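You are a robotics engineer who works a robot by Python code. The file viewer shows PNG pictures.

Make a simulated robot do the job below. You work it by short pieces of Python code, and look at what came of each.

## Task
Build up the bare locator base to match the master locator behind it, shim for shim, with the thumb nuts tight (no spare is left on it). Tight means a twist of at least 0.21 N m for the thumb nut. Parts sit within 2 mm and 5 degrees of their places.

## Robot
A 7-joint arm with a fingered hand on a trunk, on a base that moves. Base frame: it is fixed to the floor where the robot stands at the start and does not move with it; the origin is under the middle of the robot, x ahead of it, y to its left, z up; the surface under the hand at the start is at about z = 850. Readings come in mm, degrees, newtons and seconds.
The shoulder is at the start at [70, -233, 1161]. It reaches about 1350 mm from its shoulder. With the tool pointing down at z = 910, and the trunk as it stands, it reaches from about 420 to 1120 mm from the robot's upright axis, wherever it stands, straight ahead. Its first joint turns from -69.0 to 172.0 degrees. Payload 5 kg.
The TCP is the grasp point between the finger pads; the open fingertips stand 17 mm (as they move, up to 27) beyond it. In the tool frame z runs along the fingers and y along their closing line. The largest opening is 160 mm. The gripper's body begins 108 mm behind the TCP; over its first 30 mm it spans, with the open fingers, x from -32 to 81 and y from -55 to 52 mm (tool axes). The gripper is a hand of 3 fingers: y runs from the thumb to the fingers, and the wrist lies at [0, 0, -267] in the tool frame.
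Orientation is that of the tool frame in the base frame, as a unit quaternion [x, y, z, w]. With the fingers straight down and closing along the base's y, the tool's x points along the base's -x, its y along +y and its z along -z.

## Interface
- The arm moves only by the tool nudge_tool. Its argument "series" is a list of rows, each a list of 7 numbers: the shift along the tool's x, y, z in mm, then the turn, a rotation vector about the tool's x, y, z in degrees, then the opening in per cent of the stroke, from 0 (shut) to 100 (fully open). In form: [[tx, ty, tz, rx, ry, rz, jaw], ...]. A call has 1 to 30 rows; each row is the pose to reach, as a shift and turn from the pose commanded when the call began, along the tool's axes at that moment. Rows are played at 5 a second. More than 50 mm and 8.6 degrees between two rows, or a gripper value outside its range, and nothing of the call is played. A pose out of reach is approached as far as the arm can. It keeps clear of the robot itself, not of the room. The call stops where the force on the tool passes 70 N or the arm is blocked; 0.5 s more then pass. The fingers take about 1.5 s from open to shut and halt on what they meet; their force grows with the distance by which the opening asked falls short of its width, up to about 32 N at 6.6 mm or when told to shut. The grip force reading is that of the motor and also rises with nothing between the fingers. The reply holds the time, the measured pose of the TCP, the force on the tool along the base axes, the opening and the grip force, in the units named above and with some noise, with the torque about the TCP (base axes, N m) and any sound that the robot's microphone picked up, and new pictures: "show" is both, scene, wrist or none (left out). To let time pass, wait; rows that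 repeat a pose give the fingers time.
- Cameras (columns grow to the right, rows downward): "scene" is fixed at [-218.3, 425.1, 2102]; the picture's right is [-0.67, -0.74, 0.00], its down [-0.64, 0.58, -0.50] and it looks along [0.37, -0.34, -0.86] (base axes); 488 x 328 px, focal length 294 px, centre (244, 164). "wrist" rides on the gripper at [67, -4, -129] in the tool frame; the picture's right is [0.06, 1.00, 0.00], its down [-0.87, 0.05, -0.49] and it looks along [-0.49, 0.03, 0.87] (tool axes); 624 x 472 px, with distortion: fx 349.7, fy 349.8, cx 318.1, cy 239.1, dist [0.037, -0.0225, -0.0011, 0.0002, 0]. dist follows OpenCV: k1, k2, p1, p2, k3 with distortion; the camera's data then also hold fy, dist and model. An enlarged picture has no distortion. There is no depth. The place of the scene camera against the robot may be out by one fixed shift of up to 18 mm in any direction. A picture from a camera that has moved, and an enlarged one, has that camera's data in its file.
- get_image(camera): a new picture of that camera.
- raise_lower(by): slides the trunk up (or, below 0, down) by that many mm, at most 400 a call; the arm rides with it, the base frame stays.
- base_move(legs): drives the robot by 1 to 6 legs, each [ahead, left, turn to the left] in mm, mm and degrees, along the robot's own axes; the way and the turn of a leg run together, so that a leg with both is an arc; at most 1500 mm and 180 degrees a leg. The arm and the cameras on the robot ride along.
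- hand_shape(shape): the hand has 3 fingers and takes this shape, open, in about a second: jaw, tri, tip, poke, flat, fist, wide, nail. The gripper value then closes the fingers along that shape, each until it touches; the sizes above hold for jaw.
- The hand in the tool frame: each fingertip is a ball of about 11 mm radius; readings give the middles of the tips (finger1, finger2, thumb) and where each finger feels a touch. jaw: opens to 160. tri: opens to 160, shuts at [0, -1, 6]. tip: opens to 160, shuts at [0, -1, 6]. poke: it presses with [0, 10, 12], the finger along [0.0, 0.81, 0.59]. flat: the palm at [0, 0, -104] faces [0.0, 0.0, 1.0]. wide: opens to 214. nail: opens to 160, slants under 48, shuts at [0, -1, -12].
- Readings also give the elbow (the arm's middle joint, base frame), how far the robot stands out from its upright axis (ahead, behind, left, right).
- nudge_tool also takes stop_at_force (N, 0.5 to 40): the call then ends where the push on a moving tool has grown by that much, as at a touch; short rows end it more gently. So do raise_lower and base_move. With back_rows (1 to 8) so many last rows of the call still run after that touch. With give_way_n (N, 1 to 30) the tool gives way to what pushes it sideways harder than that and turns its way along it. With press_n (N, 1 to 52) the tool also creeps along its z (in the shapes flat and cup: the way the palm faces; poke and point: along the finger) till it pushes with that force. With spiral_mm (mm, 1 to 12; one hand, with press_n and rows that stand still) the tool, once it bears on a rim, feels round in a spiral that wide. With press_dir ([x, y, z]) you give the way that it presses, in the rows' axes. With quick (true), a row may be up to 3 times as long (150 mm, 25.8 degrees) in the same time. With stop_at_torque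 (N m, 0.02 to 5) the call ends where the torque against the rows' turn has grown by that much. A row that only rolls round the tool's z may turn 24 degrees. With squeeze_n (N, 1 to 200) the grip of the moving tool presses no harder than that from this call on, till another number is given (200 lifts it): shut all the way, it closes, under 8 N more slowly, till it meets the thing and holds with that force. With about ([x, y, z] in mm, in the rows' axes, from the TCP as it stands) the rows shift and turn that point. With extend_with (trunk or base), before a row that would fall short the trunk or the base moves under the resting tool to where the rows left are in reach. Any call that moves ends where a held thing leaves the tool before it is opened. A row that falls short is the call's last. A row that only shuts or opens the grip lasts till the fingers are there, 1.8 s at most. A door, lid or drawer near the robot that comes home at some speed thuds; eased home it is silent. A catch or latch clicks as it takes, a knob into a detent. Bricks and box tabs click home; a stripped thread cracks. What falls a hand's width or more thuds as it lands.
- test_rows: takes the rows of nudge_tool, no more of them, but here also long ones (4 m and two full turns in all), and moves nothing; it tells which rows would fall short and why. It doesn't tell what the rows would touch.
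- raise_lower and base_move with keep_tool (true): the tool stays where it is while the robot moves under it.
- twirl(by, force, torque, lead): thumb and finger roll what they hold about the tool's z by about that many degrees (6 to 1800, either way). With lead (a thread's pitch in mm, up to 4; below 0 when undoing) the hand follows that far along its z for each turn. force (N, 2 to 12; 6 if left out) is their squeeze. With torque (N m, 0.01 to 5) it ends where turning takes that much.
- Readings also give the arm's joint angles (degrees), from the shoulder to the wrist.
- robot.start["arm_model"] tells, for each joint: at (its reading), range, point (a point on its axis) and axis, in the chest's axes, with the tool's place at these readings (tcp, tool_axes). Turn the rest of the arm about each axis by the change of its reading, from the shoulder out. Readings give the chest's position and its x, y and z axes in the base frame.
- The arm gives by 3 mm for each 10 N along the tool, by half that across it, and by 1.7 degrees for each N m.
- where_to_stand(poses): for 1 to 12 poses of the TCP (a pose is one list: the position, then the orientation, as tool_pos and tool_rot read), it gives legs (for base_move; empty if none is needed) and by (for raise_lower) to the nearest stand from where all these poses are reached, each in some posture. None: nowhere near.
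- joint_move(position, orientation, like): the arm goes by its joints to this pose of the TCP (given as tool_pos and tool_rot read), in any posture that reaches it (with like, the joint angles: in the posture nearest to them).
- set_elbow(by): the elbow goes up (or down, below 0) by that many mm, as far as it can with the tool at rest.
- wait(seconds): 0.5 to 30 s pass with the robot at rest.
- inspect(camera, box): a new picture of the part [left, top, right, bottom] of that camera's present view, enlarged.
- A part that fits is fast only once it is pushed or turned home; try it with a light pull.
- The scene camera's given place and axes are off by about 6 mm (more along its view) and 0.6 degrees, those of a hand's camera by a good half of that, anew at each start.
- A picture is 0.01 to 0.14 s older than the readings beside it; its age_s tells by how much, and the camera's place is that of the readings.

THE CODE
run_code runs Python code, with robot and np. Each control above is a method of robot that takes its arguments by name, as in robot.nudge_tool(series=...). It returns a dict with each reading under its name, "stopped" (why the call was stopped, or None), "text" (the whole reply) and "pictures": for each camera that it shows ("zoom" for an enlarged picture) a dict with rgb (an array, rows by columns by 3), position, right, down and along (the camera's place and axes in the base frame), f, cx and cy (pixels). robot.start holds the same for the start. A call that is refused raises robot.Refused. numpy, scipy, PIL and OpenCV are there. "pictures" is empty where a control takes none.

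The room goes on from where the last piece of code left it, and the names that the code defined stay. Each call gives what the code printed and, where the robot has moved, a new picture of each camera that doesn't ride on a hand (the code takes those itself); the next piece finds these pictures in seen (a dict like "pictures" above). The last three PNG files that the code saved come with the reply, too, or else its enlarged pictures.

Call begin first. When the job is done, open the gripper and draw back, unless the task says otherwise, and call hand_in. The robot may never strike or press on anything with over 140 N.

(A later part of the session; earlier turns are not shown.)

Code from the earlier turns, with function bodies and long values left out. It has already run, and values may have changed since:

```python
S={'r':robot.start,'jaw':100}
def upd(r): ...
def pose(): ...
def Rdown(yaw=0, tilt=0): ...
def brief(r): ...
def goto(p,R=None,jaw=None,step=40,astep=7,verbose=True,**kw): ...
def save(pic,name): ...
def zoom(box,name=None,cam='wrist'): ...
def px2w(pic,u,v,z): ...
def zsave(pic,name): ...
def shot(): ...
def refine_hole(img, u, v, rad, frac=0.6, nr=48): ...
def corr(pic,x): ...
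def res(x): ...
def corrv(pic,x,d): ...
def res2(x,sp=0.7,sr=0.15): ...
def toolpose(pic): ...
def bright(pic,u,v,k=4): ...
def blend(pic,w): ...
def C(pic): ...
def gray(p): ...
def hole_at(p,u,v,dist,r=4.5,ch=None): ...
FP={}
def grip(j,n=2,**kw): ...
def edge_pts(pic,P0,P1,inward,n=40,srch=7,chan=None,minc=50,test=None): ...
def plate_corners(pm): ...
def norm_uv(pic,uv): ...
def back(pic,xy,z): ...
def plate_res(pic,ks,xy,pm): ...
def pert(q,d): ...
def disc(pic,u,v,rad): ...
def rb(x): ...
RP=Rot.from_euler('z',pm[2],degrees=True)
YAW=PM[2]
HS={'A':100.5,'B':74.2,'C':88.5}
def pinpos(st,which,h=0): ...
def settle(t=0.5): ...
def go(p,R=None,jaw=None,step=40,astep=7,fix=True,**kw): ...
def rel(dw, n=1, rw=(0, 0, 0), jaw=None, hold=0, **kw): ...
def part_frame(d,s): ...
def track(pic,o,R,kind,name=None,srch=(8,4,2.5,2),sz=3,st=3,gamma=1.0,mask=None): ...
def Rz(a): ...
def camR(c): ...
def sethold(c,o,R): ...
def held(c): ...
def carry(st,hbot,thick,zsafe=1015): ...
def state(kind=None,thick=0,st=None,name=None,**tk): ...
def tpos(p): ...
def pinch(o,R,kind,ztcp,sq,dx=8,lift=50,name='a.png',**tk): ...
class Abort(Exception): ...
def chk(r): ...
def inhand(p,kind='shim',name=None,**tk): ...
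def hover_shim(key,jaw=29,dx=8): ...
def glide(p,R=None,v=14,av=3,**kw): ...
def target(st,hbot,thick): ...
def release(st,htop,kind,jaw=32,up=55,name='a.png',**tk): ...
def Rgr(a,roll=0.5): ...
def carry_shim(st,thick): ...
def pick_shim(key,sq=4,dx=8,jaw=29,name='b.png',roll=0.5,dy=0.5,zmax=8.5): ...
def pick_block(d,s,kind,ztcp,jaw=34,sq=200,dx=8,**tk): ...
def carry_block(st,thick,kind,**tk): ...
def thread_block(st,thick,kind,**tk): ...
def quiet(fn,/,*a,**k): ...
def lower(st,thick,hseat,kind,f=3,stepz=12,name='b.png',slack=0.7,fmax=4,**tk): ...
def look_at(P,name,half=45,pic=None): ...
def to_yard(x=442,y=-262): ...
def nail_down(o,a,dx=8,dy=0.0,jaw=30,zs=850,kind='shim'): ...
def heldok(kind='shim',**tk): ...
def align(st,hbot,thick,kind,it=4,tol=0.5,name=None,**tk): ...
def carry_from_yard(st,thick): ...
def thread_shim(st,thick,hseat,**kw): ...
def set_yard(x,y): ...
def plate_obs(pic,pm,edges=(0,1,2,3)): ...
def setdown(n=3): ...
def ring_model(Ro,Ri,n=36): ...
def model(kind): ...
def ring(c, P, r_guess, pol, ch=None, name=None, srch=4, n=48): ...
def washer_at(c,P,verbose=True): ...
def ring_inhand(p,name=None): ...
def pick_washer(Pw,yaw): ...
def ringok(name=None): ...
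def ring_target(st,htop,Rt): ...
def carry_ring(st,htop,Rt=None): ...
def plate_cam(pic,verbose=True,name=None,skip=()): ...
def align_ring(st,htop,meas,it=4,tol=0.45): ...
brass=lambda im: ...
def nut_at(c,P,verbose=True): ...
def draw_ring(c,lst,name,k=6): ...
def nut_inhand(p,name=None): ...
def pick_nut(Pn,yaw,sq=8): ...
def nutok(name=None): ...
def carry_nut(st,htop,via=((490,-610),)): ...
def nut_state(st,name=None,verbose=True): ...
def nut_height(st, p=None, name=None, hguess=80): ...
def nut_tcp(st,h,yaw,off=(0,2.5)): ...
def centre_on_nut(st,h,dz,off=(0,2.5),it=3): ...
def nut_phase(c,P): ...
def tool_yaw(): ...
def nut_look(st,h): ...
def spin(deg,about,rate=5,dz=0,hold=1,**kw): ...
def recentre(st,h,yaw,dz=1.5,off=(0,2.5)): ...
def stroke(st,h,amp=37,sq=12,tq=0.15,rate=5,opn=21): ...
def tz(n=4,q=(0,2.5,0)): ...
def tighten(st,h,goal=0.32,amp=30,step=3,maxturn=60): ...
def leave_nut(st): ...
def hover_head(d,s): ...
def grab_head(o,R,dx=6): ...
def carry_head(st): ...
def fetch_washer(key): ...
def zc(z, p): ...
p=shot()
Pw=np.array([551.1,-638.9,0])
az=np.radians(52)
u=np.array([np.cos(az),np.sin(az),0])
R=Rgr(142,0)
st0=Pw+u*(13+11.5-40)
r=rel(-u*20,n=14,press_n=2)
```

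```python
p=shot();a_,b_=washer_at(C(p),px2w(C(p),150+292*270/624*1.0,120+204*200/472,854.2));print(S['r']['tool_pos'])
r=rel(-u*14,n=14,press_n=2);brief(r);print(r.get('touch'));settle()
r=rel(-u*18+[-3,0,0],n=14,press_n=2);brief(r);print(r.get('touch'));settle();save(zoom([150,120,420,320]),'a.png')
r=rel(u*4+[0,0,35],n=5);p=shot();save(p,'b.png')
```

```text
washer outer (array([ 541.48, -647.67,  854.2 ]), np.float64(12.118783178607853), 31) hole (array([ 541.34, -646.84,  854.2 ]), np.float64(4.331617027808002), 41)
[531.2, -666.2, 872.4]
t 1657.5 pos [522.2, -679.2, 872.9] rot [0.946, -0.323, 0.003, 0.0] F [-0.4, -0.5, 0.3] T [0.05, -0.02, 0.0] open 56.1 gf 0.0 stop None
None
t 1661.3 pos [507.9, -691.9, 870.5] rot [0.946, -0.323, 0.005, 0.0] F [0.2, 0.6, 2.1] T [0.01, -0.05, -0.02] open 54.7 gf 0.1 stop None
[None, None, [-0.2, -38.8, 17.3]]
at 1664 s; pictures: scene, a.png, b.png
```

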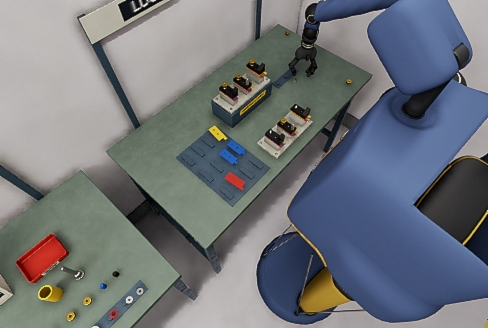

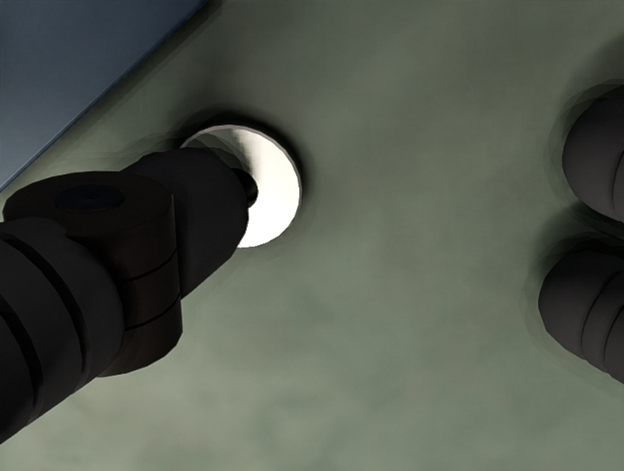

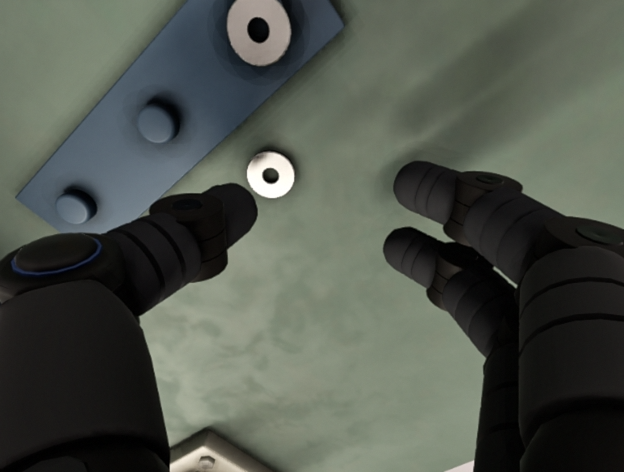

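```python
c=C(p);a_,b_=washer_at(c,px2w(c,270,176,854.2));Pw=b_[0].copy()
e0,e1=px2w(c,345,25,853),px2w(c,170,190,853);t=(e1-e0)/np.linalg.norm(e1-e0);print(e0,e1,'dist',np.cross(t,Pw-e0)[2])
go([Pw[0]-15,Pw[1],950],Rgr(YAW,0.8),fix=False)
r=upd(robot.hand_shape(shape='nail'));S['jaw']=100;grip(18,3)
go([Pw[0],Pw[1]-2,868],Rgr(YAW,0.8),step=15,stop_at_force=3);print(S['r']['fingertips'],S['r']['opening'])
p=shot();save(p,'a.png');a_,b_=washer_at(C(p),Pw)
```

```text
washer outer (array([ 526.48, -667.41,  854.2 ]), np.float64(12.687338976088949), 43) hole (array([ 526.43, -667.35,  854.2 ]), np.float64(4.384583154284962), 48)
[ 561.52 -736.28  853.  ] [ 550.15 -616.32  853.  ] dist 28.434624307596653
[[15.4, 25.7, -11.8], [-15.3, 25.0, -11.4], [0.0, -25.7, -13.9]] 29.3
  washer outer (array([ 528.07, -667.21,  854.2 ]), np.float64(12.869389280556168), 43) hole (array([ 528.38, -667.18,  854.2 ]), np.float64(4.468613427094025), 48)
at 1678 s; pictures: scene, a.png
```

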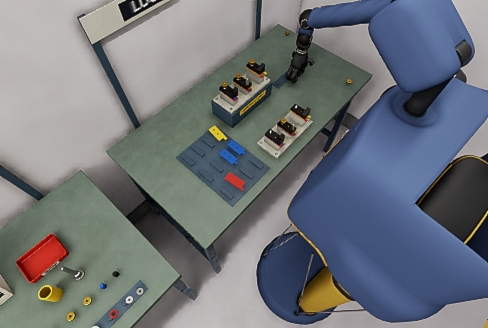

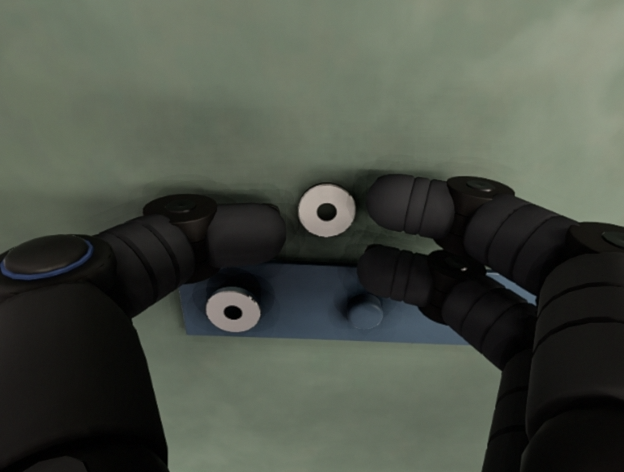

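```python
Rw=Rgr(YAW,1.3);Pw=b_[0]
for k in range(4):
    p=shot();a_,b_=washer_at(C(p),Pw,False);Pw=b_[0];tg=Pw-Rw.apply([0,2.2,0]);tg[2]=858;d=tg-tpos(p);print('  off',d)
    if np.linalg.norm(d[:2])<0.7 and abs(d[2])<2: break
    goto(pose()[0]+d,Rw,verbose=False,stop_at_force=3)
r=rel([0,0,-6],n=4,stop_at_force=2.5);chk(r)
r=upd(robot.nudge_tool(series=[[0,0,0,0,0,0,S['jaw']]]*8,press_n=3));brief(r);print(r['fingertips'],r.get('touch'))
p=shot();sethold(C(p),Pw,Rz(0));ring_inhand(p)
r=grip(0,n=3,squeeze_n=5,press_n=3);brief(r);print(r['fingertips'])
ring_inhand(shot(),'a.png')
r=rel([0,0,8],n=1);chk(r);p=shot();ring_inhand(p,'b.png');print(S['r']['fingertips'])
```

```text
off [ 2.69  0.39 -9.5 ]
  off [-0.09 -0.33  0.61]
t 1683.3 pos [527.9, -669.1, 850.1] rot [-0.045, 0.999, 0.01, -0.004] F [0.9, 0.4, 2.6] T [-0.04, -0.01, 0.03] open 28.8 gf 0.0 stop None
[[15.4, 25.7, -11.8], [-15.3, 25.0, -11.4], [0.0, -25.7, -13.9]] [None, None, [0.6, -26.0, 0.1]]
  in tool [-0.92  2.89 -3.98] outer [-0.66  2.78 -3.98] R 12.94 r 4.51 38 48 open 28.5 touch [None, None, [0.0, -27.3, -2.0]]
t 1684.9 pos [528.3, -668.8, 850.3] rot [-0.044, 0.999, 0.013, -0.001] F [-0.2, 1.2, 1.1] T [-0.06, 0.01, -0.01] open 11.3 gf 5.0 stop None
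[[14.9, 14.9, -11.3], [-15.5, 15.6, -10.4], [0.2, -20.1, -12.9]]
  in tool [-1.16  1.15 -4.02] outer [-0.84  1.22 -4.02] R 13.01 r 4.51 26 48 open 10.9 touch [[9.7, 7.8, -1.3], [-9.1, 7.8, -0.7], [1.8, -12.0, -2.6]]
  in tool [-1.15  1.08 -4.02] outer [-0.82  1.18 -4.02] R 12.99 r 4.50 26 48 open 10.8 touch [[9.0, 8.3, -1.1], [-9.3, 8.2, -1.0], [3.0, -12.6, -3.3]]
[[14.9, 14.9, -11.3], [-15.5, 15.6, -10.4], [0.2, -20.1, -12.9]]
at 1687 s; pictures: scene, a.png, b.png
```

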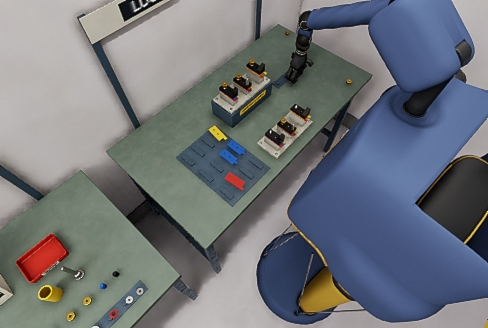

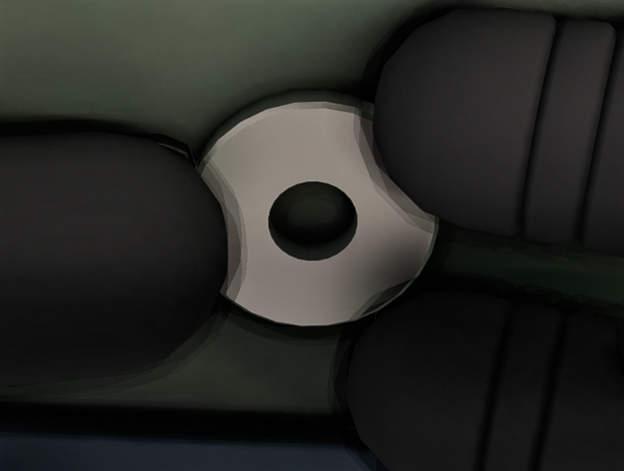

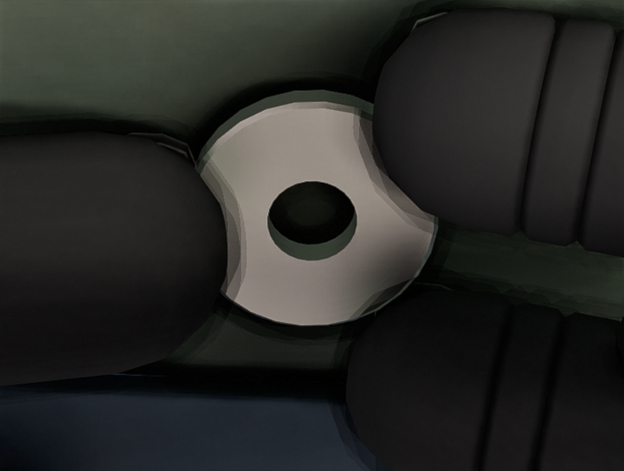

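```python
def ringok(name=None):
    p=shot()
    if S['r']['opening']<7 or sum(t is not None for t in (S['r'].get('touch') or []))<2: raise Abort('lost')
    return ring_inhand(p,name)
Rt=Rgr(YAW,1.3)
glide([520,-660,885],v=8);ringok()
glide([450,-560,890],v=12);ringok()
pt=ring_target('A',HS['A']+10,Rt);print(pt)
glide([430,pt[1]-20,pt[2]+15],Rt,v=12);ringok()
glide(pt+[0,0,12],Rt,v=10)
glide(pt,Rt,v=5,stop_at_force=3)
p=align_ring('A',HS['A']+4+2.5,ring_inhand);save(zoom([250,170,400,290]),'a.png');save(p,'b.png')
```

```text
in tool [-1.1   1.08 -4.02] outer [-1.14  0.97 -4.03] R 12.62 r 4.51 20 48 open 10.8 touch [[8.8, 8.1, -1.4], [-9.5, 8.1, -1.4], [3.6, -11.8, -3.0]]
  in tool [-1.07  1.04 -4.03] outer [-1.07  1.1  -4.02] R 12.66 r 4.51 16 48 open 10.8 touch [[8.8, 8.7, -0.9], [-9.1, 8.2, -1.1], [2.3, -11.0, -2.8]]
[ 335.17 -440.    970.6 ]
  in tool [-1.06  1.   -4.03] outer [-1.14  1.02 -4.03] R 12.60 r 4.53 16 48 open 11.1 touch [[8.3, 7.7, -1.0], [-9.2, 8.4, -1.5], [2.8, -11.9, -3.7]]
  in tool [-1.12  1.31 -4.02] outer [-0.59  1.44 -4.02] R 12.87 r 4.48 12 44 open 11.0 touch [[8.8, 7.8, -1.2], [-8.7, 8.3, -0.6], [3.2, -11.9, -2.0]]
plate: inl [ 0  0  5 32] of 41 corr [ 0.25  0.36 -0.71  0.03  0.01  0.07] [('Ad', array([-0. , -0.2])), ('Bd', array([-0.1,  0.2]))]
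  err [ 0.16  0.78 -2.19]
  in tool [-1.04  1.   -4.03] outer [-0.57  1.13 -4.03] R 12.85 r 4.50 17 46 open 10.7 touch [[9.7, 8.2, -0.9], [-8.9, 8.1, -0.8], [3.1, -12.2, -3.2]]
plate: inl [ 0  0  4 31] of 39 corr [-0.4   0.61 -1.32  0.03 -0.2   0.08] [('Ad', array([-0.1, -0.3])), ('Bd', array([ 0.1, -0.1])), ('Bs', array([-0.3, -0.2]))]
  err [0.06 0.53 0.2 ]
  in tool [-1.05  1.   -4.03] outer [-0.54  1.16 -4.02] R 12.84 r 4.49 16 46 open 10.7 touch [[9.3, 8.6, -0.9], [-9.6, 7.7, -1.1], [3.8, -11.9, -2.5]]
plate: inl [ 0  0  4 31] of 39 corr [-0.33  0.62 -1.36  0.03 -0.16  0.07] [('Ad', array([-0. , -0.3])), ('Bd', array([ 0.2, -0.1])), ('Bs', array([-0.6, -0.2]))]
  err [-0.05  0.54  0.29]
  in tool [-1.04  1.   -4.03] outer [-0.55  1.15 -4.03] R 12.85 r 4.49 17 46 open 10.7 touch [[8.7, 7.9, -0.3], [-9.0, 8.3, -1.0], [2.9, -11.7, -2.7]]
plate: inl [ 0  0  5 31] of 39 corr [ 0.27 -0.09 -1.46  0.03 -0.02  0.04] [('Ad', array([ 0. , -0.4])), ('Bd', array([ 0.1, -0. ])), ('Bs', array([-0.4, -0. ]))]
  err [ 0.11 -0.62 -0.55]
  in tool [-1.04  1.   -4.03] outer [-0.54  1.18 -4.02] R 12.86 r 4.50 16 46 open 10.7 touch [[9.0, 8.5, -1.2], [-9.3, 7.5, -1.4], [3.1, -12.6, -3.1]]
plate: inl [ 0  0  4 30] of 38 corr [ 1.12 -0.15 -0.38  0.02 -0.02  0.1 ] [('Ad', array([-0.2, -0.3])), ('Bd', array([-0.1,  0.1]))]
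  err [-0.12 -0.18 -0.09]
at 1708 s; pictures: scene, a.png, b.png
```

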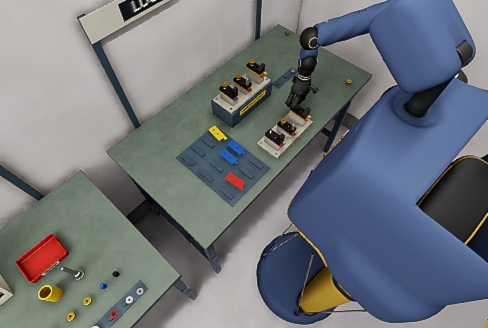

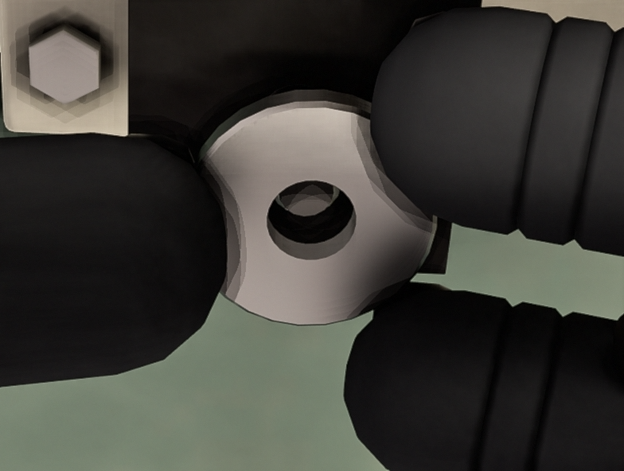

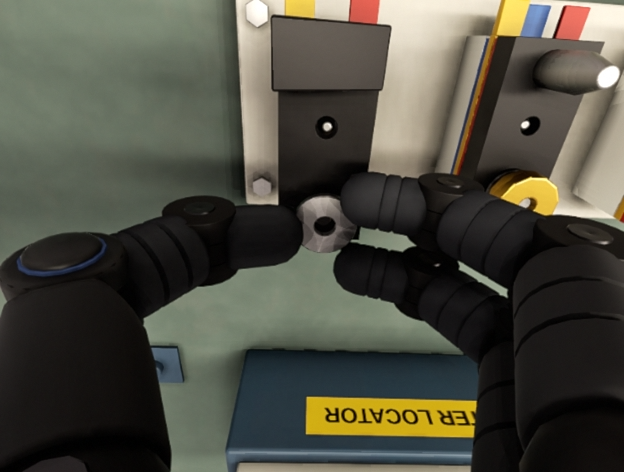

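```python
r=rel([0,0,-9],n=8,stop_at_force=2);brief(r);chk(r)
p=shot();save(zoom([250,170,400,290]),'a.png');c=plate_cam(p,skip=('As',));q=RP.inv().apply(held(c)[0]-pinpos('A','s'));print(q)
assert q[2]<HS['A']
r=rel(RP.apply([-0.5*q[0],-0.5*q[1],-(q[2]-89)]),n=6,stop_at_force=2.5);brief(r);chk(r)
r=grip(20,2);r=rel([0,0,30],n=4,stop_at_force=4);chk(r)
p=shot();zsave(look_at(pinpos('A','s',88),None,22,p),'b.png');c=plate_cam(p,verbose=False);print(washer_at(c,pinpos('A','s',87),False)[0],pinpos('A','s',87))
```

```text
t 1710.0 pos [335.5, -439.9, 963.4] rot [-0.04, 0.999, 0.012, 0.001] F [0.6, 0.2, 0.1] T [-0.01, -0.01, 0.01] open 10.7 gf 4.9 stop stopped in row 7: the force on the tool changed by as much as was asked; the commanded pose now lies on the row's line, as far along as the tool got
!! stopped in row 7: the force on the tool changed by as much as was asked; the commanded pose now lies on the row's line, as far along as the tool got []
plate: inl [ 0  0  3 31] of 39 corr [-0.12 -0.49 -0.86  0.02 -0.01  0.04] [('Ad', array([ 0. , -0.3])), ('Bd', array([ 0.2, -0.2])), ('Bs', array([-0.6,  0. ]))]
[  0.22  -0.73 102.31]
Traceback (most recent call last):
  File "code121", line 4, in <module>
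    assert q[2]<HS['A']
           ^^^^^^^^^^^^
AssertionError
at 1710 s; pictures: scene, a.png
```

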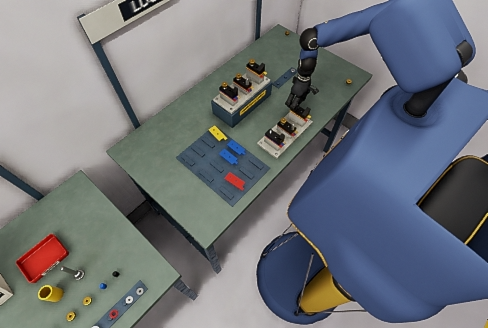

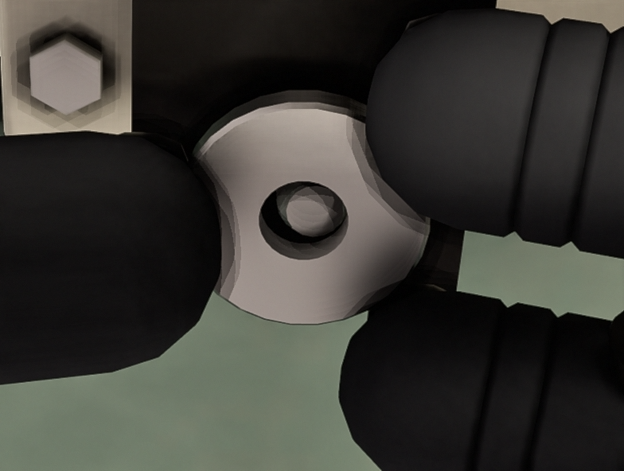

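```python
def lower_ring(st,hend,f=3.5):
    for i in range(6):
        p=shot()
        try: ring_inhand(p)
        except Exception as ex: print('no fit')
        c=plate_cam(p,verbose=False,skip=(st+'s',));q=RP.inv().apply(held(c)[0]-pinpos(st,'s'));print('  at',q,S['r']['wrist_force'])
        if q[2]<hend+1: break
        dz=min(7,q[2]-hend)
        r=rel(RP.apply([-0.6*np.clip(q[0],-1,1),-0.6*np.clip(q[1],-1.5,1.5),-dz]),n=max(2,int(dz)),stop_at_force=f);chk(r)
    save(zoom([250,170,400,290]),'a.png');return q
q=lower_ring('A',89.5)
assert q[2]<HS['A']-4
r=grip(20,2);r=rel([0,0,30],n=4,stop_at_force=4);chk(r)
p=shot();zsave(look_at(pinpos('A','s',88),None,22,p),'b.png');c=plate_cam(p,verbose=False);print(washer_at(c,pinpos('A','s',87),False)[0],pinpos('A','s',87))
```

```text
in tool [-1.06  0.11 -4.05] outer [-0.98 -0.13 -4.05] R 13.10 r 4.49 15 48 open 10.5 touch [[9.4, 7.9, -1.9], [-8.2, 8.1, -1.2], [2.0, -13.4, -2.7]]
  at [  0.17  -1.57 102.61] [-0.5, 0.1, -0.1]
!! stopped in row 7: the force on the tool changed by as much as was asked; the commanded pose now lies on the row's line, as far along as the tool got []
  in tool [-1.33  0.62 -4.04] outer [-1.77  2.72 -3.98] R 11.01 r 4.61 11 34 open 10.2 touch [[8.8, 9.3, -0.7], [-8.7, 7.9, -1.9], [-0.3, -11.4, -3.1]]
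  at [-0.03 -0.34 95.64] [2.8, -1.0, -1.0]
  in tool [-1.32  0.77 -4.03] outer [-1.07  0.81 -4.03] R 13.03 r 4.49 23 28 open 10.7 touch [[8.5, 8.3, -1.2], [-9.2, 8.1, -1.8], [-0.3, -12.3, -2.6]]
  at [ 0.1   0.24 89.83] [0.8, -0.4, 0.5]
(array([ 336.14, -438.69,  951.52]), np.float64(12.928653343766658), 42) [ 336.53 -438.43  951.52]
at 1720 s; pictures: scene, a.png, b.png
```

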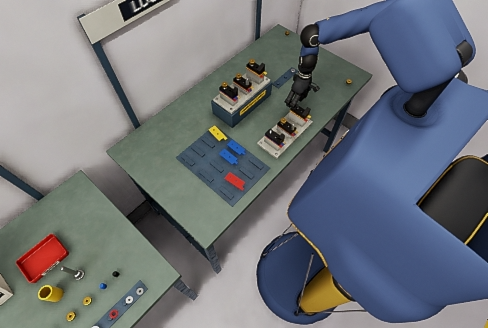

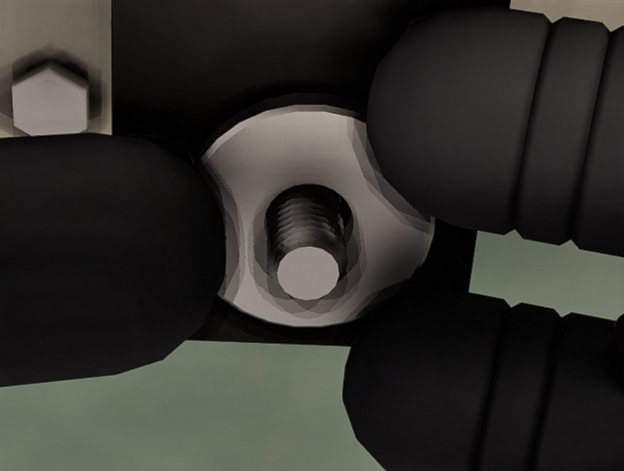

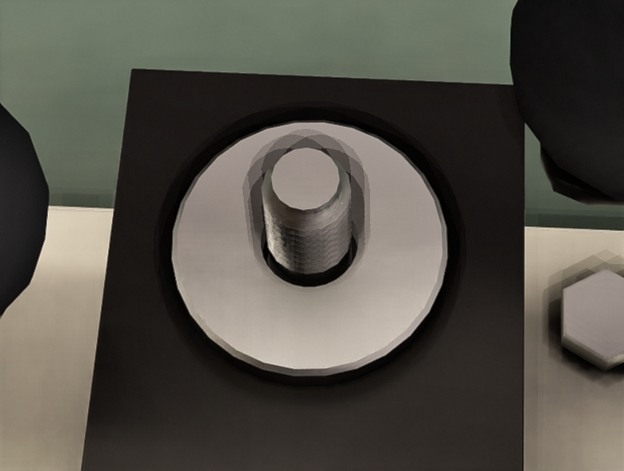

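```python
go(pose()[0]+[0,0,30],fix=False)
Pw=FP['w3'].copy();Pw[2]=866.5;Rw=Rgr(90,1.3);tg=Pw-Rw.apply([0,2.2,0])
go([480,-640,1010],Rdown(45),fix=False,jaw=19)
go([tg[0],tg[1],940],Rw,fix=False);grip(19,2)
go([tg[0],tg[1],880],Rw,step=15,stop_at_force=3);print(S['r']['fingertips'],S['r']['joint angles'])
for k in range(4):
    p=shot();a_,b_=washer_at(C(p),Pw);Pw=b_[0];tg=Pw-Rw.apply([0,2.2,0]);tg[2]=872;d=tg-tpos(p);print('  off',d)
    if np.linalg.norm(d[:2])<0.7 and abs(d[2])<1.5: break
    goto(pose()[0]+d,Rw,verbose=False,stop_at_force=3)
for k in range(3):
    tg[2]=862.2;d=tg-tpos(p)
    if np.linalg.norm(d)<0.7: break
    r=rel(d,n=max(2,int(abs(d[2])/2)),stop_at_force=2);chk(r)
    p=shot();a_,b_=washer_at(C(p),Pw);Pw=b_[0];tg=Pw-Rw.apply([0,2.2,0])
sethold(C(p),Pw,Rz(0));ring_inhand(p,'a.png');brief(S['r']);print(S['r']['fingertips'])
```

```text
[[14.9, 25.4, -12.3], [-15.9, 25.9, -11.9], [-0.2, -26.7, -13.4]] [76.6, 53.5, -104.4, 64.1, -64.8, 3.4, -77.7]
  washer outer (array([ 581.59, -704.75,  866.5 ]), np.float64(12.781965825349694), 39) hole (array([ 581.68, -704.43,  866.5 ]), np.float64(4.408424658789637), 48)
  off [-2.32 -1.39 -6.9 ]
  washer outer (array([ 581.17, -703.88,  866.5 ]), np.float64(12.853795990228587), 39) hole (array([ 581.26, -703.58,  866.5 ]), np.float64(4.44246704025699), 48)
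  off [-1.16  0.83 -0.64]
  washer outer (array([ 581.02, -704.78,  866.5 ]), np.float64(12.852794787408547), 35) hole (array([ 581.03, -704.47,  866.5 ]), np.float64(4.430525073290134), 48)
  off [ 0.12 -0.37  0.46]
  washer outer (array([ 580.47, -704.05,  866.5 ]), np.float64(12.780599119167483), 39) hole (array([ 580.45, -703.77,  866.5 ]), np.float64(4.4211293820640245), 48)
  washer outer (array([ 580.95, -704.22,  866.5 ]), np.float64(12.592783692038209), 37) hole (array([ 581.  , -704.19,  866.5 ]), np.float64(4.410952221336817), 48)
  in tool [-0.17  1.9  -4.12] outer [ 0.12  1.91 -4.12] R 12.78 r 4.41 37 48 open 31.1 touch None
t 1736.1 pos [582.6, -704.4, 862.0] rot [-0.706, 0.708, 0.009, -0.011] F [0.0, -0.1, 0.7] T [0.04, 0.01, 0.03] open 31.1 gf 0.0 stop None
[[14.9, 25.4, -12.3], [-15.9, 25.9, -11.9], [-0.2, -26.7, -13.4]]
at 1736 s; pictures: scene, a.png
```

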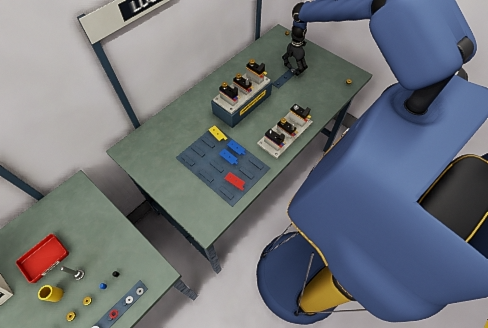

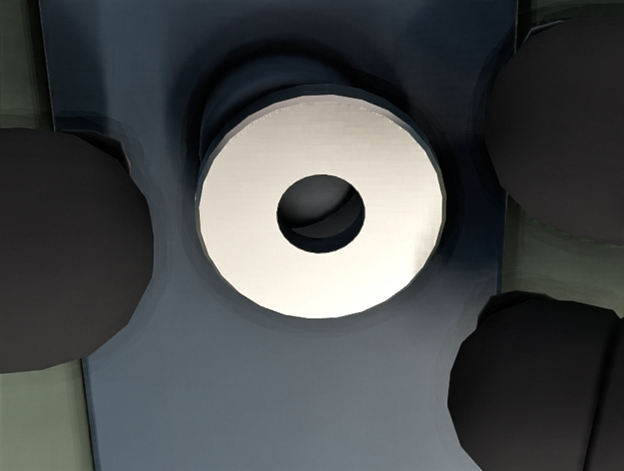

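```python
r=rel([1.3,0,-0.8],n=2);p=shot();a_,b_=washer_at(C(p),Pw);sethold(C(p),b_[0],Rz(0));ring_inhand(p)
r=grip(0,n=3,squeeze_n=5);brief(r);print(r['fingertips'])
ring_inhand(shot(),'a.png')
assert sum(t is not None for t in S['r']['touch'])==3
r=rel([0,0,8],n=2);chk(r);p=shot();ring_inhand(p,'b.png');print(S['r']['fingertips'])
```

```text
washer outer (array([ 581.55, -704.96,  866.5 ]), np.float64(12.818119961944516), 38) hole (array([ 581.55, -704.65,  866.5 ]), np.float64(4.421991323301446), 48)
  in tool [-1.12  2.66 -3.68] outer [-0.82  2.66 -3.67] R 12.82 r 4.42 38 48 open 31.1 touch None
t 1738.6 pos [584.0, -705.8, 862.3] rot [-0.706, 0.708, 0.009, -0.011] F [0.1, -0.3, 0.5] T [0.03, 0.02, 0.02] open 11.0 gf 3.0 stop None
[[15.1, 11.3, -12.3], [-15.1, 16.9, -10.8], [0.6, -21.0, -12.6]]
  in tool [-3.51  0.83 -3.73] outer [-3.55  0.8  -3.73] R 12.54 r 4.43 18 48 open 10.9 touch [None, [-9.1, 11.4, -1.4], [0.3, -13.8, -2.2]]
Traceback (most recent call last):
  File "code124", line 5, in <module>
    assert sum(t is not None for t in S['r']['touch'])==3
           ^^^^^^^^^^^^^^^^^^^^^^^^^^^^^^^^^^^^^^^^^^^^^^
AssertionError
at 1739 s; pictures: scene, a.png
```

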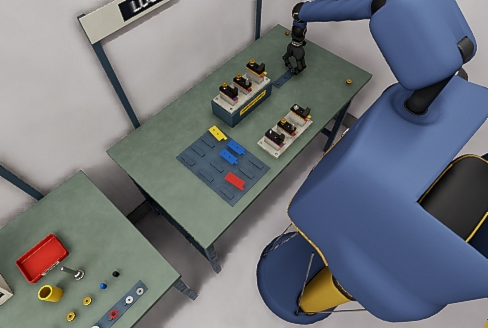

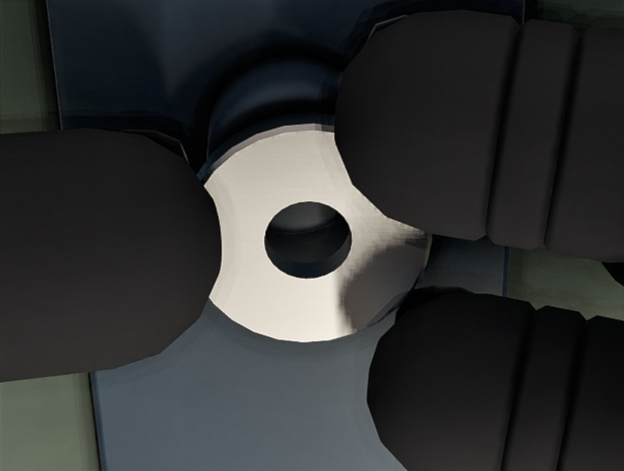

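```python
for i in range(3):
    r=settle(1);print(r['fingertips'],r['touch'],r['gripper_force'])
r=rel([0,0,2.5],n=3);chk(r);p=shot();ring_inhand(p,'a.png');print(S['r']['fingertips'],S['r']['gripper_force'])
```

```text
[[15.5, 12.2, -12.8], [-14.9, 18.2, -11.4], [-0.1, -19.8, -13.0]] [None, [-9.0, 11.0, -1.9], [0.3, -13.0, -2.6]] 2.7
[[15.5, 12.2, -12.8], [-14.9, 18.2, -11.4], [-0.1, -19.8, -13.0]] [None, [-9.5, 10.9, -1.6], [-0.4, -12.9, -2.2]] 2.5
[[15.5, 12.2, -12.8], [-14.9, 18.2, -11.4], [-0.1, -19.8, -13.0]] [None, [-8.7, 11.2, -1.7], [0.3, -12.7, -1.9]] 3.1
  in tool [-3.38  0.84 -3.73] outer [-3.35  0.86 -3.73] R 12.55 r 4.42 17 48 open 10.9 touch [[8.8, 3.9, -2.7], [-9.2, 10.1, -1.8], [0.1, -12.8, -2.2]]
[[15.5, 12.2, -12.8], [-15.5, 17.5, -11.1], [-0.1, -19.8, -13.0]] 2.9
at 1744 s; pictures: scene, a.png
```

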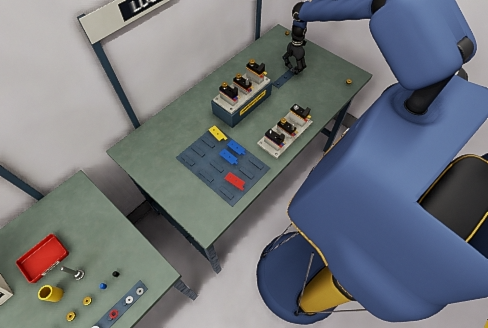

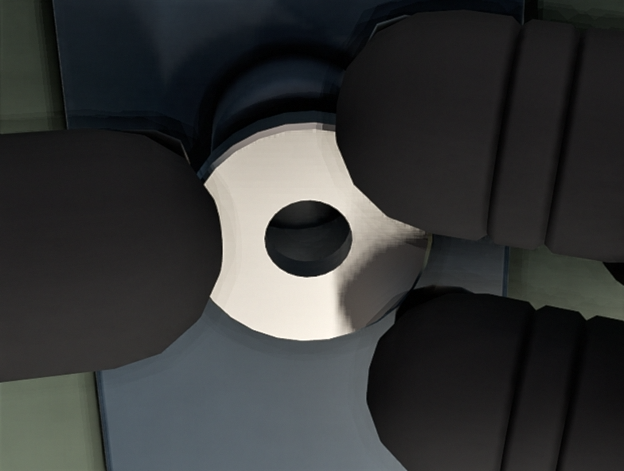

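```python
glide(pose()[0]+[0,0,8],v=3);ringok()
glide([490,-660,872],Rgr(YAW,1.3),v=8,av=4);ringok()
r=rel([0,0,-16],n=6,stop_at_force=2);r=rel([0,0,-8],n=8,stop_at_force=1.5);brief(r)
p=shot();o=held(C(p))[0]
r=grip(18,2);r=rel([0,0,10],n=3)
def nail_washer(Pw):
    Rw=Rgr(YAW,1.3)
    for k in range(4):
        p=shot();a_,b_=washer_at(C(p),Pw,False);Pw=b_[0];tg=Pw-Rw.apply([0.3,2.2,0]);tg[2]=858;d=tg-tpos(p);print('  off',d)
        if np.linalg.norm(d[:2])<0.6 and abs(d[2])<2: break
        goto(pose()[0]+d,Rw,verbose=False,stop_at_force=3)
    r=rel([0,0,-6],n=4,stop_at_force=2.5);chk(r)
    r=upd(robot.nudge_tool(series=[[0,0,0,0,0,0,S['jaw']]]*8,press_n=3));brief(r);print(r['fingertips'],r.get('touch'))
    p=shot();a_,b_=washer_at(C(p),Pw,False);sethold(C(p),b_[0],Rz(0));ring_inhand(p)
    r=grip(0,n=3,squeeze_n=5,press_n=3);brief(r);print(r['fingertips'])
    ring_inhand(shot(),'a.png')
    r=rel([0,0,8],n=1);chk(r);p=shot();ring_inhand(p,'b.png');print(S['r']['fingertips'],S['r']['gripper_force'])
nail_washer(np.array([o[0],o[1],854.2]))
```

```text
in tool [-2.27  0.29 -3.74] outer [-4.75 -0.15 -3.76] R 10.32 r 4.50 15 48 open 9.9 touch [[9.1, 5.6, -2.6], [-8.9, 9.0, -2.0], [1.3, -13.3, -1.1]]
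  in tool [-2.61  0.24 -3.74] outer [-2.02  0.6  -3.73] R 12.90 r 4.40 17 48 open 10.8 touch [[8.4, 4.7, -3.7], [-9.9, 8.8, -1.6], [1.2, -13.2, -0.6]]
t 1755.5 pos [489.9, -659.7, 851.9] rot [-0.041, 0.999, 0.014, 0.001] F [-0.6, 0.0, -0.1] T [0.0, 0.01, 0.0] open 10.8 gf 3.3 stop stopped in row 8: the force on the tool changed by as much as was asked; the commanded pose now lies on the row's line, as far along as the tool got
  off [ 3.26 -0.83 -4.38]
  off [0.06 0.01 0.86]
t 1763.3 pos [495.2, -661.2, 849.8] rot [-0.045, 0.999, 0.008, 0.004] F [0.0, 0.7, 3.3] T [-0.11, -0.02, 0.01] open 28.7 gf 0.0 stop None
[[15.7, 24.5, -11.8], [-15.7, 25.7, -12.1], [-0.5, -26.0, -12.6]] [None, None, [-0.1, -26.4, -1.8]]
  in tool [ 0.45  1.85 -4.81] outer [ 0.71  1.74 -4.81] R 12.84 r 4.46 38 48 open 28.7 touch [None, None, [-0.3, -26.5, -1.3]]
t 1765.4 pos [495.0, -660.5, 849.1] rot [-0.047, 0.999, 0.01, 0.003] F [-0.2, 0.2, 3.9] T [-0.01, 0.02, -0.01] open 11.3 gf 5.2 stop None
[[14.6, 14.8, -11.2], [-14.8, 16.4, -10.9], [-0.2, -20.0, -12.9]]
  in tool [-0.87  1.33 -4.81] outer [-0.57  1.22 -4.81] R 12.89 r 4.48 26 48 open 11.3 touch [[9.0, 8.2, -2.2], [-8.5, 8.6, -0.8], [3.2, -12.6, -3.6]]
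  in tool [-0.76  1.2  -4.81] outer [-0.49  1.18 -4.82] R 12.97 r 4.47 26 48 open 11.1 touch [[8.9, 8.5, -0.9], [-8.6, 9.3, -0.6], [2.3, -12.3, -2.6]]
[[14.6, 14.8, -11.2], [-14.8, 16.4, -10.9], [-0.2, -20.0, -12.9]] 4.9
at 1767 s; pictures: scene, a.png, b.png
```

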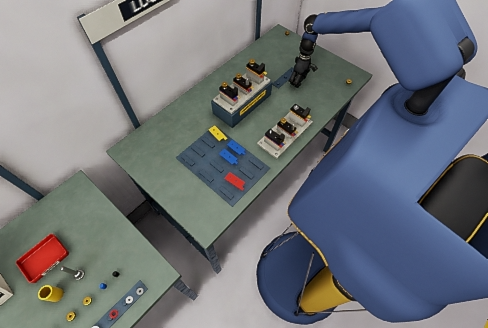

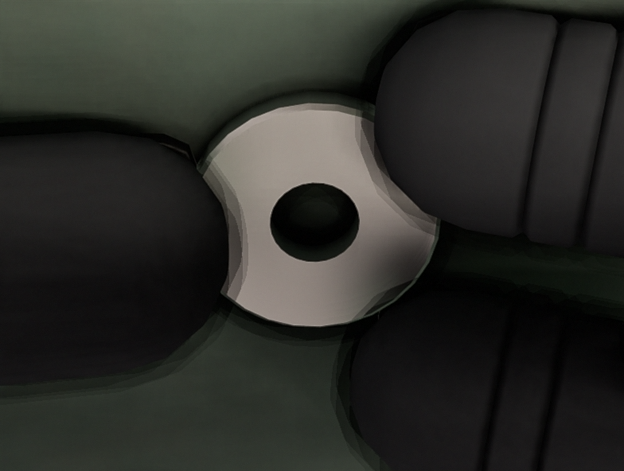

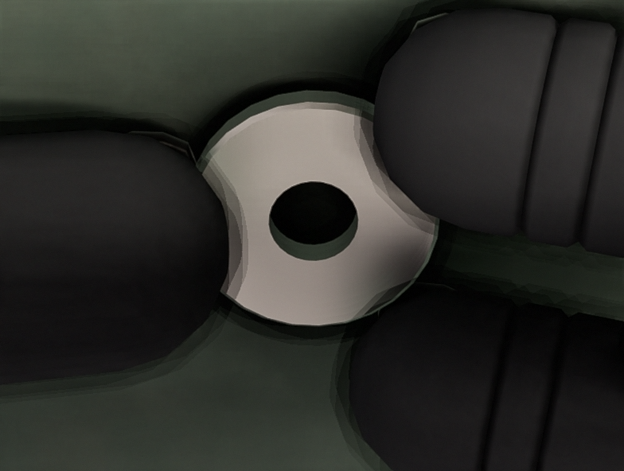

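```python
Rt=Rgr(YAW,1.3)
glide([480,-650,885],v=8);ringok()
glide([445,-520,890],v=12)
pt=ring_target('C',HS['C']+10,Rt)
glide([435,pt[1]+5,890],Rt,v=12);ringok()
glide([425,pt[1]+5,pt[2]+15],Rt,v=12);ringok()
glide(pt+[0,0,12],Rt,v=10)
glide(pt,Rt,v=5,stop_at_force=3)
p=align_ring('C',HS['C']+4+2.5,ring_inhand);save(p,'c.png')
q=lower_ring('C',71.3+6.5)
assert q[2]<HS['C']-4
r=grip(20,2);r=rel([0,0,30],n=4,stop_at_force=4);chk(r)
p=shot();zsave(look_at(pinpos('C','s',76),None,22,p),'b.png');c=plate_cam(p,verbose=False);print(washer_at(c,pinpos('C','s',75.3),False)[0],pinpos('C','s',75.3))
```

```text
in tool [-0.71  1.16 -4.82] outer [-0.68  1.19 -4.82] R 12.59 r 4.49 18 48 open 11.0 touch [[9.0, 7.5, -2.3], [-9.3, 9.1, -0.6], [2.9, -12.4, -2.1]]
  in tool [-0.67  1.09 -4.82] outer [-0.61  1.19 -4.81] R 12.38 r 4.47 19 48 open 10.8 touch [[8.9, 8.1, -2.2], [-9.2, 8.6, -1.2], [3.3, -12.3, -1.7]]
  in tool [-0.67  1.09 -4.82] outer [-0.72  1.   -4.82] R 12.45 r 4.49 20 48 open 10.8 touch [[9.1, 8.5, -1.7], [-9.1, 9.1, -0.6], [3.1, -11.0, -2.4]]
  in tool [-0.73  1.07 -4.82] outer [-0.13  1.34 -4.81] R 12.75 r 4.43 12 48 open 10.8 touch [[8.3, 8.4, -1.1], [-9.0, 9.2, -1.5], [3.0, -12.3, -2.5]]
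plate: inl [ 0 30  5  0] of 41 corr [-0.2  -0.09  0.32  0.21 -0.01  0.01] [('Bd', array([ 0.1, -0.1])), ('Cd', array([-0.5, -0.1]))]
  err [-0.24 -0.61 -4.61]
  in tool [-0.71  1.06 -4.82] outer [-0.51  1.57 -4.81] R 12.44 r 4.45 14 48 open 10.8 touch [[8.9, 8.5, -1.8], [-9.0, 9.2, -1.3], [2.6, -12.2, -1.8]]
plate: inl [ 0 29  5  0] of 38 corr [-0.56  0.71  0.21  0.12  0.01  0.04] [('Bd', array([0., 0.])), ('Cd', array([-0.6, -0. ]))]
  err [0.17 0.47 0.37]
  in tool [-0.7   1.06 -4.82] outer [-0.1   1.38 -4.81] R 12.70 r 4.45 16 48 open 10.8 touch [[9.3, 7.8, -2.2], [-9.4, 9.8, -1.3], [2.4, -12.3, -2.4]]
plate: inl [ 0 29  4  0] of 37 corr [ 0.15  0.62 -0.1   0.06  0.01  0.07] [('Bd', array([0.1, 0.1])), ('Cd', array([-0.7, -0. ]))]
  err [ 0.01 -0.46  0.68]
  in tool [-0.71  1.06 -4.82] outer [-0.11  1.4  -4.81] R 12.78 r 4.45 13 48 open 10.8 touch [[9.2, 7.9, -1.9], [-9.1, 8.7, -0.8], [3.6, -11.9, -1.6]]
plate: inl [ 0 30  5  0] of 40 corr [-0.11  0.01 -1.03  0.07  0.02 -0.02] [('Bd', array([0.2, 0. ])), ('Cd', array([-0.8,  0. ]))]
  err [-0.43 -0.14 -0.01]
  in tool [-0.71  1.06 -4.82] outer [-0.53  1.58 -4.81] R 12.43 r 4.45 15 48 open 10.8 touch [[9.9, 7.5, -1.3], [-9.0, 9.1, -1.2], [2.0, -12.2, -1.5]]
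plate: inl [ 0 30  5  0] of 40 corr [-0.16 -0.02 -1.02  0.08  0.01 -0.01] [('Bd', array([0.2, 0. ])), ('Cd', array([-0.8,  0. ]))]
  err [-0.38  0.07 -0.37]
  in tool [-0.65  0.49 -4.83] outer [-0.14  1.1  -4.82] R 12.62 r 4.42 11 48 open 10.3 touch [[9.3, 8.9, -1.7], [-9.1, 8.2, -0.9], [3.4, -12.0, -2.6]]
  at [ 0.36 -0.7  95.35] [-0.4, 0.4, -0.6]
  in tool [-0.74  0.5  -4.83] outer [-1.54  2.25 -4.79] R 10.87 r 4.44 11 48 open 10.3 touch [[9.0, 8.1, -2.5], [-8.9, 8.0, -1.3], [3.2, -12.4, -1.5]]
  at [-0.31 -0.44 88.49] [-0.2, 0.0, -1.2]
  in tool [-0.28  0.68 -4.83] outer [-0.27  0.8  -4.83] R 12.75 r 4.32 17 23 open 10.2 touch [[9.5, 8.6, -0.3], [-9.1, 7.9, -0.5], [3.5, -11.9, -2.2]]
  at [ 0.33  0.22 81.52] [-0.1, 0.1, -0.8]
  in tool [-0.6   0.55 -4.83] outer [ 0.19 -0.85 -4.87] R 12.00 r 4.50 10 27 open 10.1 touch [[8.5, 8.5, -1.4], [-8.7, 8.3, -1.0], [3.6, -11.8, -2.2]]
  at [-0.71 -0.45 77.37] [1.2, 0.2, 0.3]
(array([ 318.66, -239.4 ,  939.82]), np.float64(12.863210140718737), 44) [ 319.22 -239.09  939.82]
at 1805 s; pictures: scene, c.png, a.png, b.png
```

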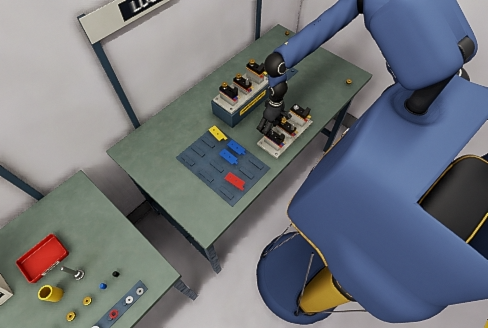

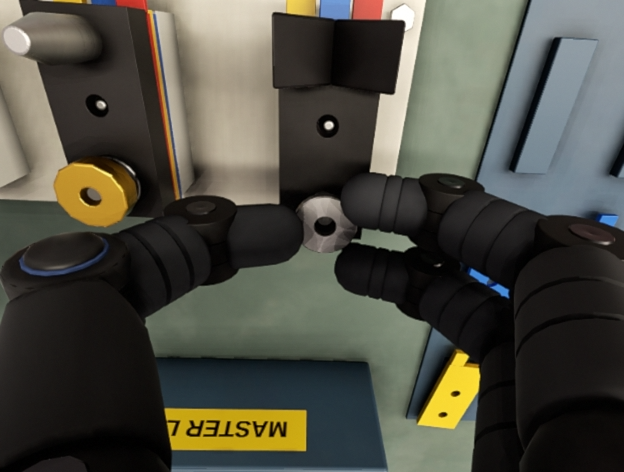

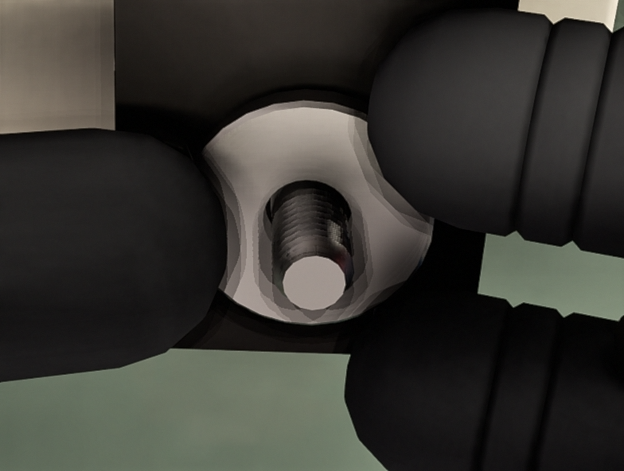

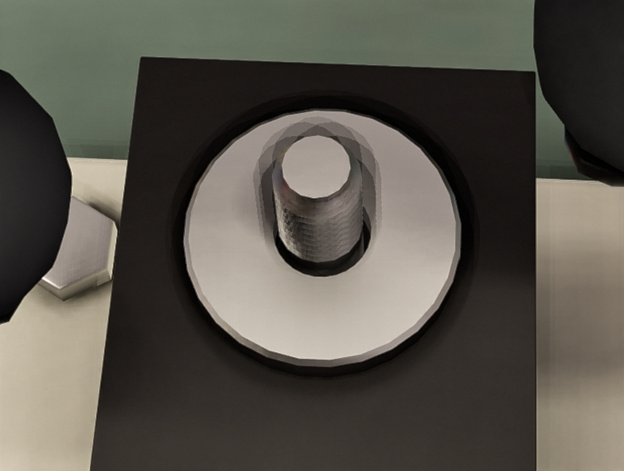

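```python
go(pose()[0]+[0,0,50],fix=False)
go([420,-560,1030],Rdown(0),fix=False)
r=upd(robot.set_elbow(by=80));settle();print(S['r']['joint angles'])
r=upd(robot.hand_shape(shape='tip'));S['jaw']=100;grip(24,2)
Pn=FP['n2'].copy();Pn[2]=866.3
go([Pn[0],Pn[1]-1,960],Rgr(0,0.3),fix=False)
go([Pn[0],Pn[1]-1,892],Rgr(0,0.3),step=15,stop_at_force=4);print(S['r']['joint angles'])
pick_nut(Pn,0)
```

```text
[113.4, 61.8, -139.5, 110.9, -59.6, -0.1, 44.1]
[86.6, 83.0, -121.3, 86.7, -55.6, 1.6, 4.1]
  nut outer (array([ 300.33, -874.36,  866.3 ]), np.float64(14.60083018600546), 36) hole (array([ 300.44, -874.35,  866.3 ]), np.float64(4.1465845587277546), 48)
  off [ 0.21 -0.12 -4.88]
  nut outer (array([ 301.56, -873.96,  866.3 ]), np.float64(14.640239029902938), 43) hole (array([ 301.69, -873.93,  866.3 ]), np.float64(4.174464242709019), 48)
  off [ 0.75 -0.31 -0.27]
  nut outer (array([ 300.84, -873.78,  866.3 ]), np.float64(14.655752593416398), 43) hole (array([ 300.96, -873.8 ,  866.3 ]), np.float64(4.185488480321732), 48)
  off [-0.07 -0.45 -0.36]
t 1829.9 pos [301.1, -874.4, 868.6] rot [0.0, 1.0, 0.0, 0.0] F [-0.3, -0.3, 4.6] T [0.01, 0.05, -0.06] open 34.4 gf 0.0 stop None
[[16.0, 26.9, 18.7], None, [1.1, -33.2, 18.8]]
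  in tool [-0.41  1.53  2.93] outer [-0.32  1.5   2.93] R 14.59 r 4.20 39 48 open 35.2 touch [[15.1, 26.6, 18.8], None, [-0.2, -32.9, 19.0]]
t 1831.9 pos [301.3, -874.6, 868.5] rot [0.0, 1.0, -0.002, 0.001] F [-0.6, -0.4, 1.8] T [-0.03, 0.0, 0.02] open 19.7 gf 7.9 stop None
[[15.0, 19.7, 6.4], [-16.1, 19.3, 6.3], [0.3, -22.2, 4.9]]
  in tool [-0.21  3.66  2.93] outer [-0.14  3.51  2.93] R 14.64 r 4.23 30 48 open 19.6 touch [[11.4, 14.1, 7.9], [-7.8, 13.9, 5.8], [-1.8, -13.9, 7.5]]
  in tool [-0.14  3.54  2.93] outer [-0.07  3.48  2.93] R 14.66 r 4.25 30 48 open 19.3 touch [[10.4, 13.2, 5.5], [-8.4, 13.1, 6.2], [-2.8, -11.7, 5.6]]
at 1834 s; pictures: scene, a.png, b.png
```

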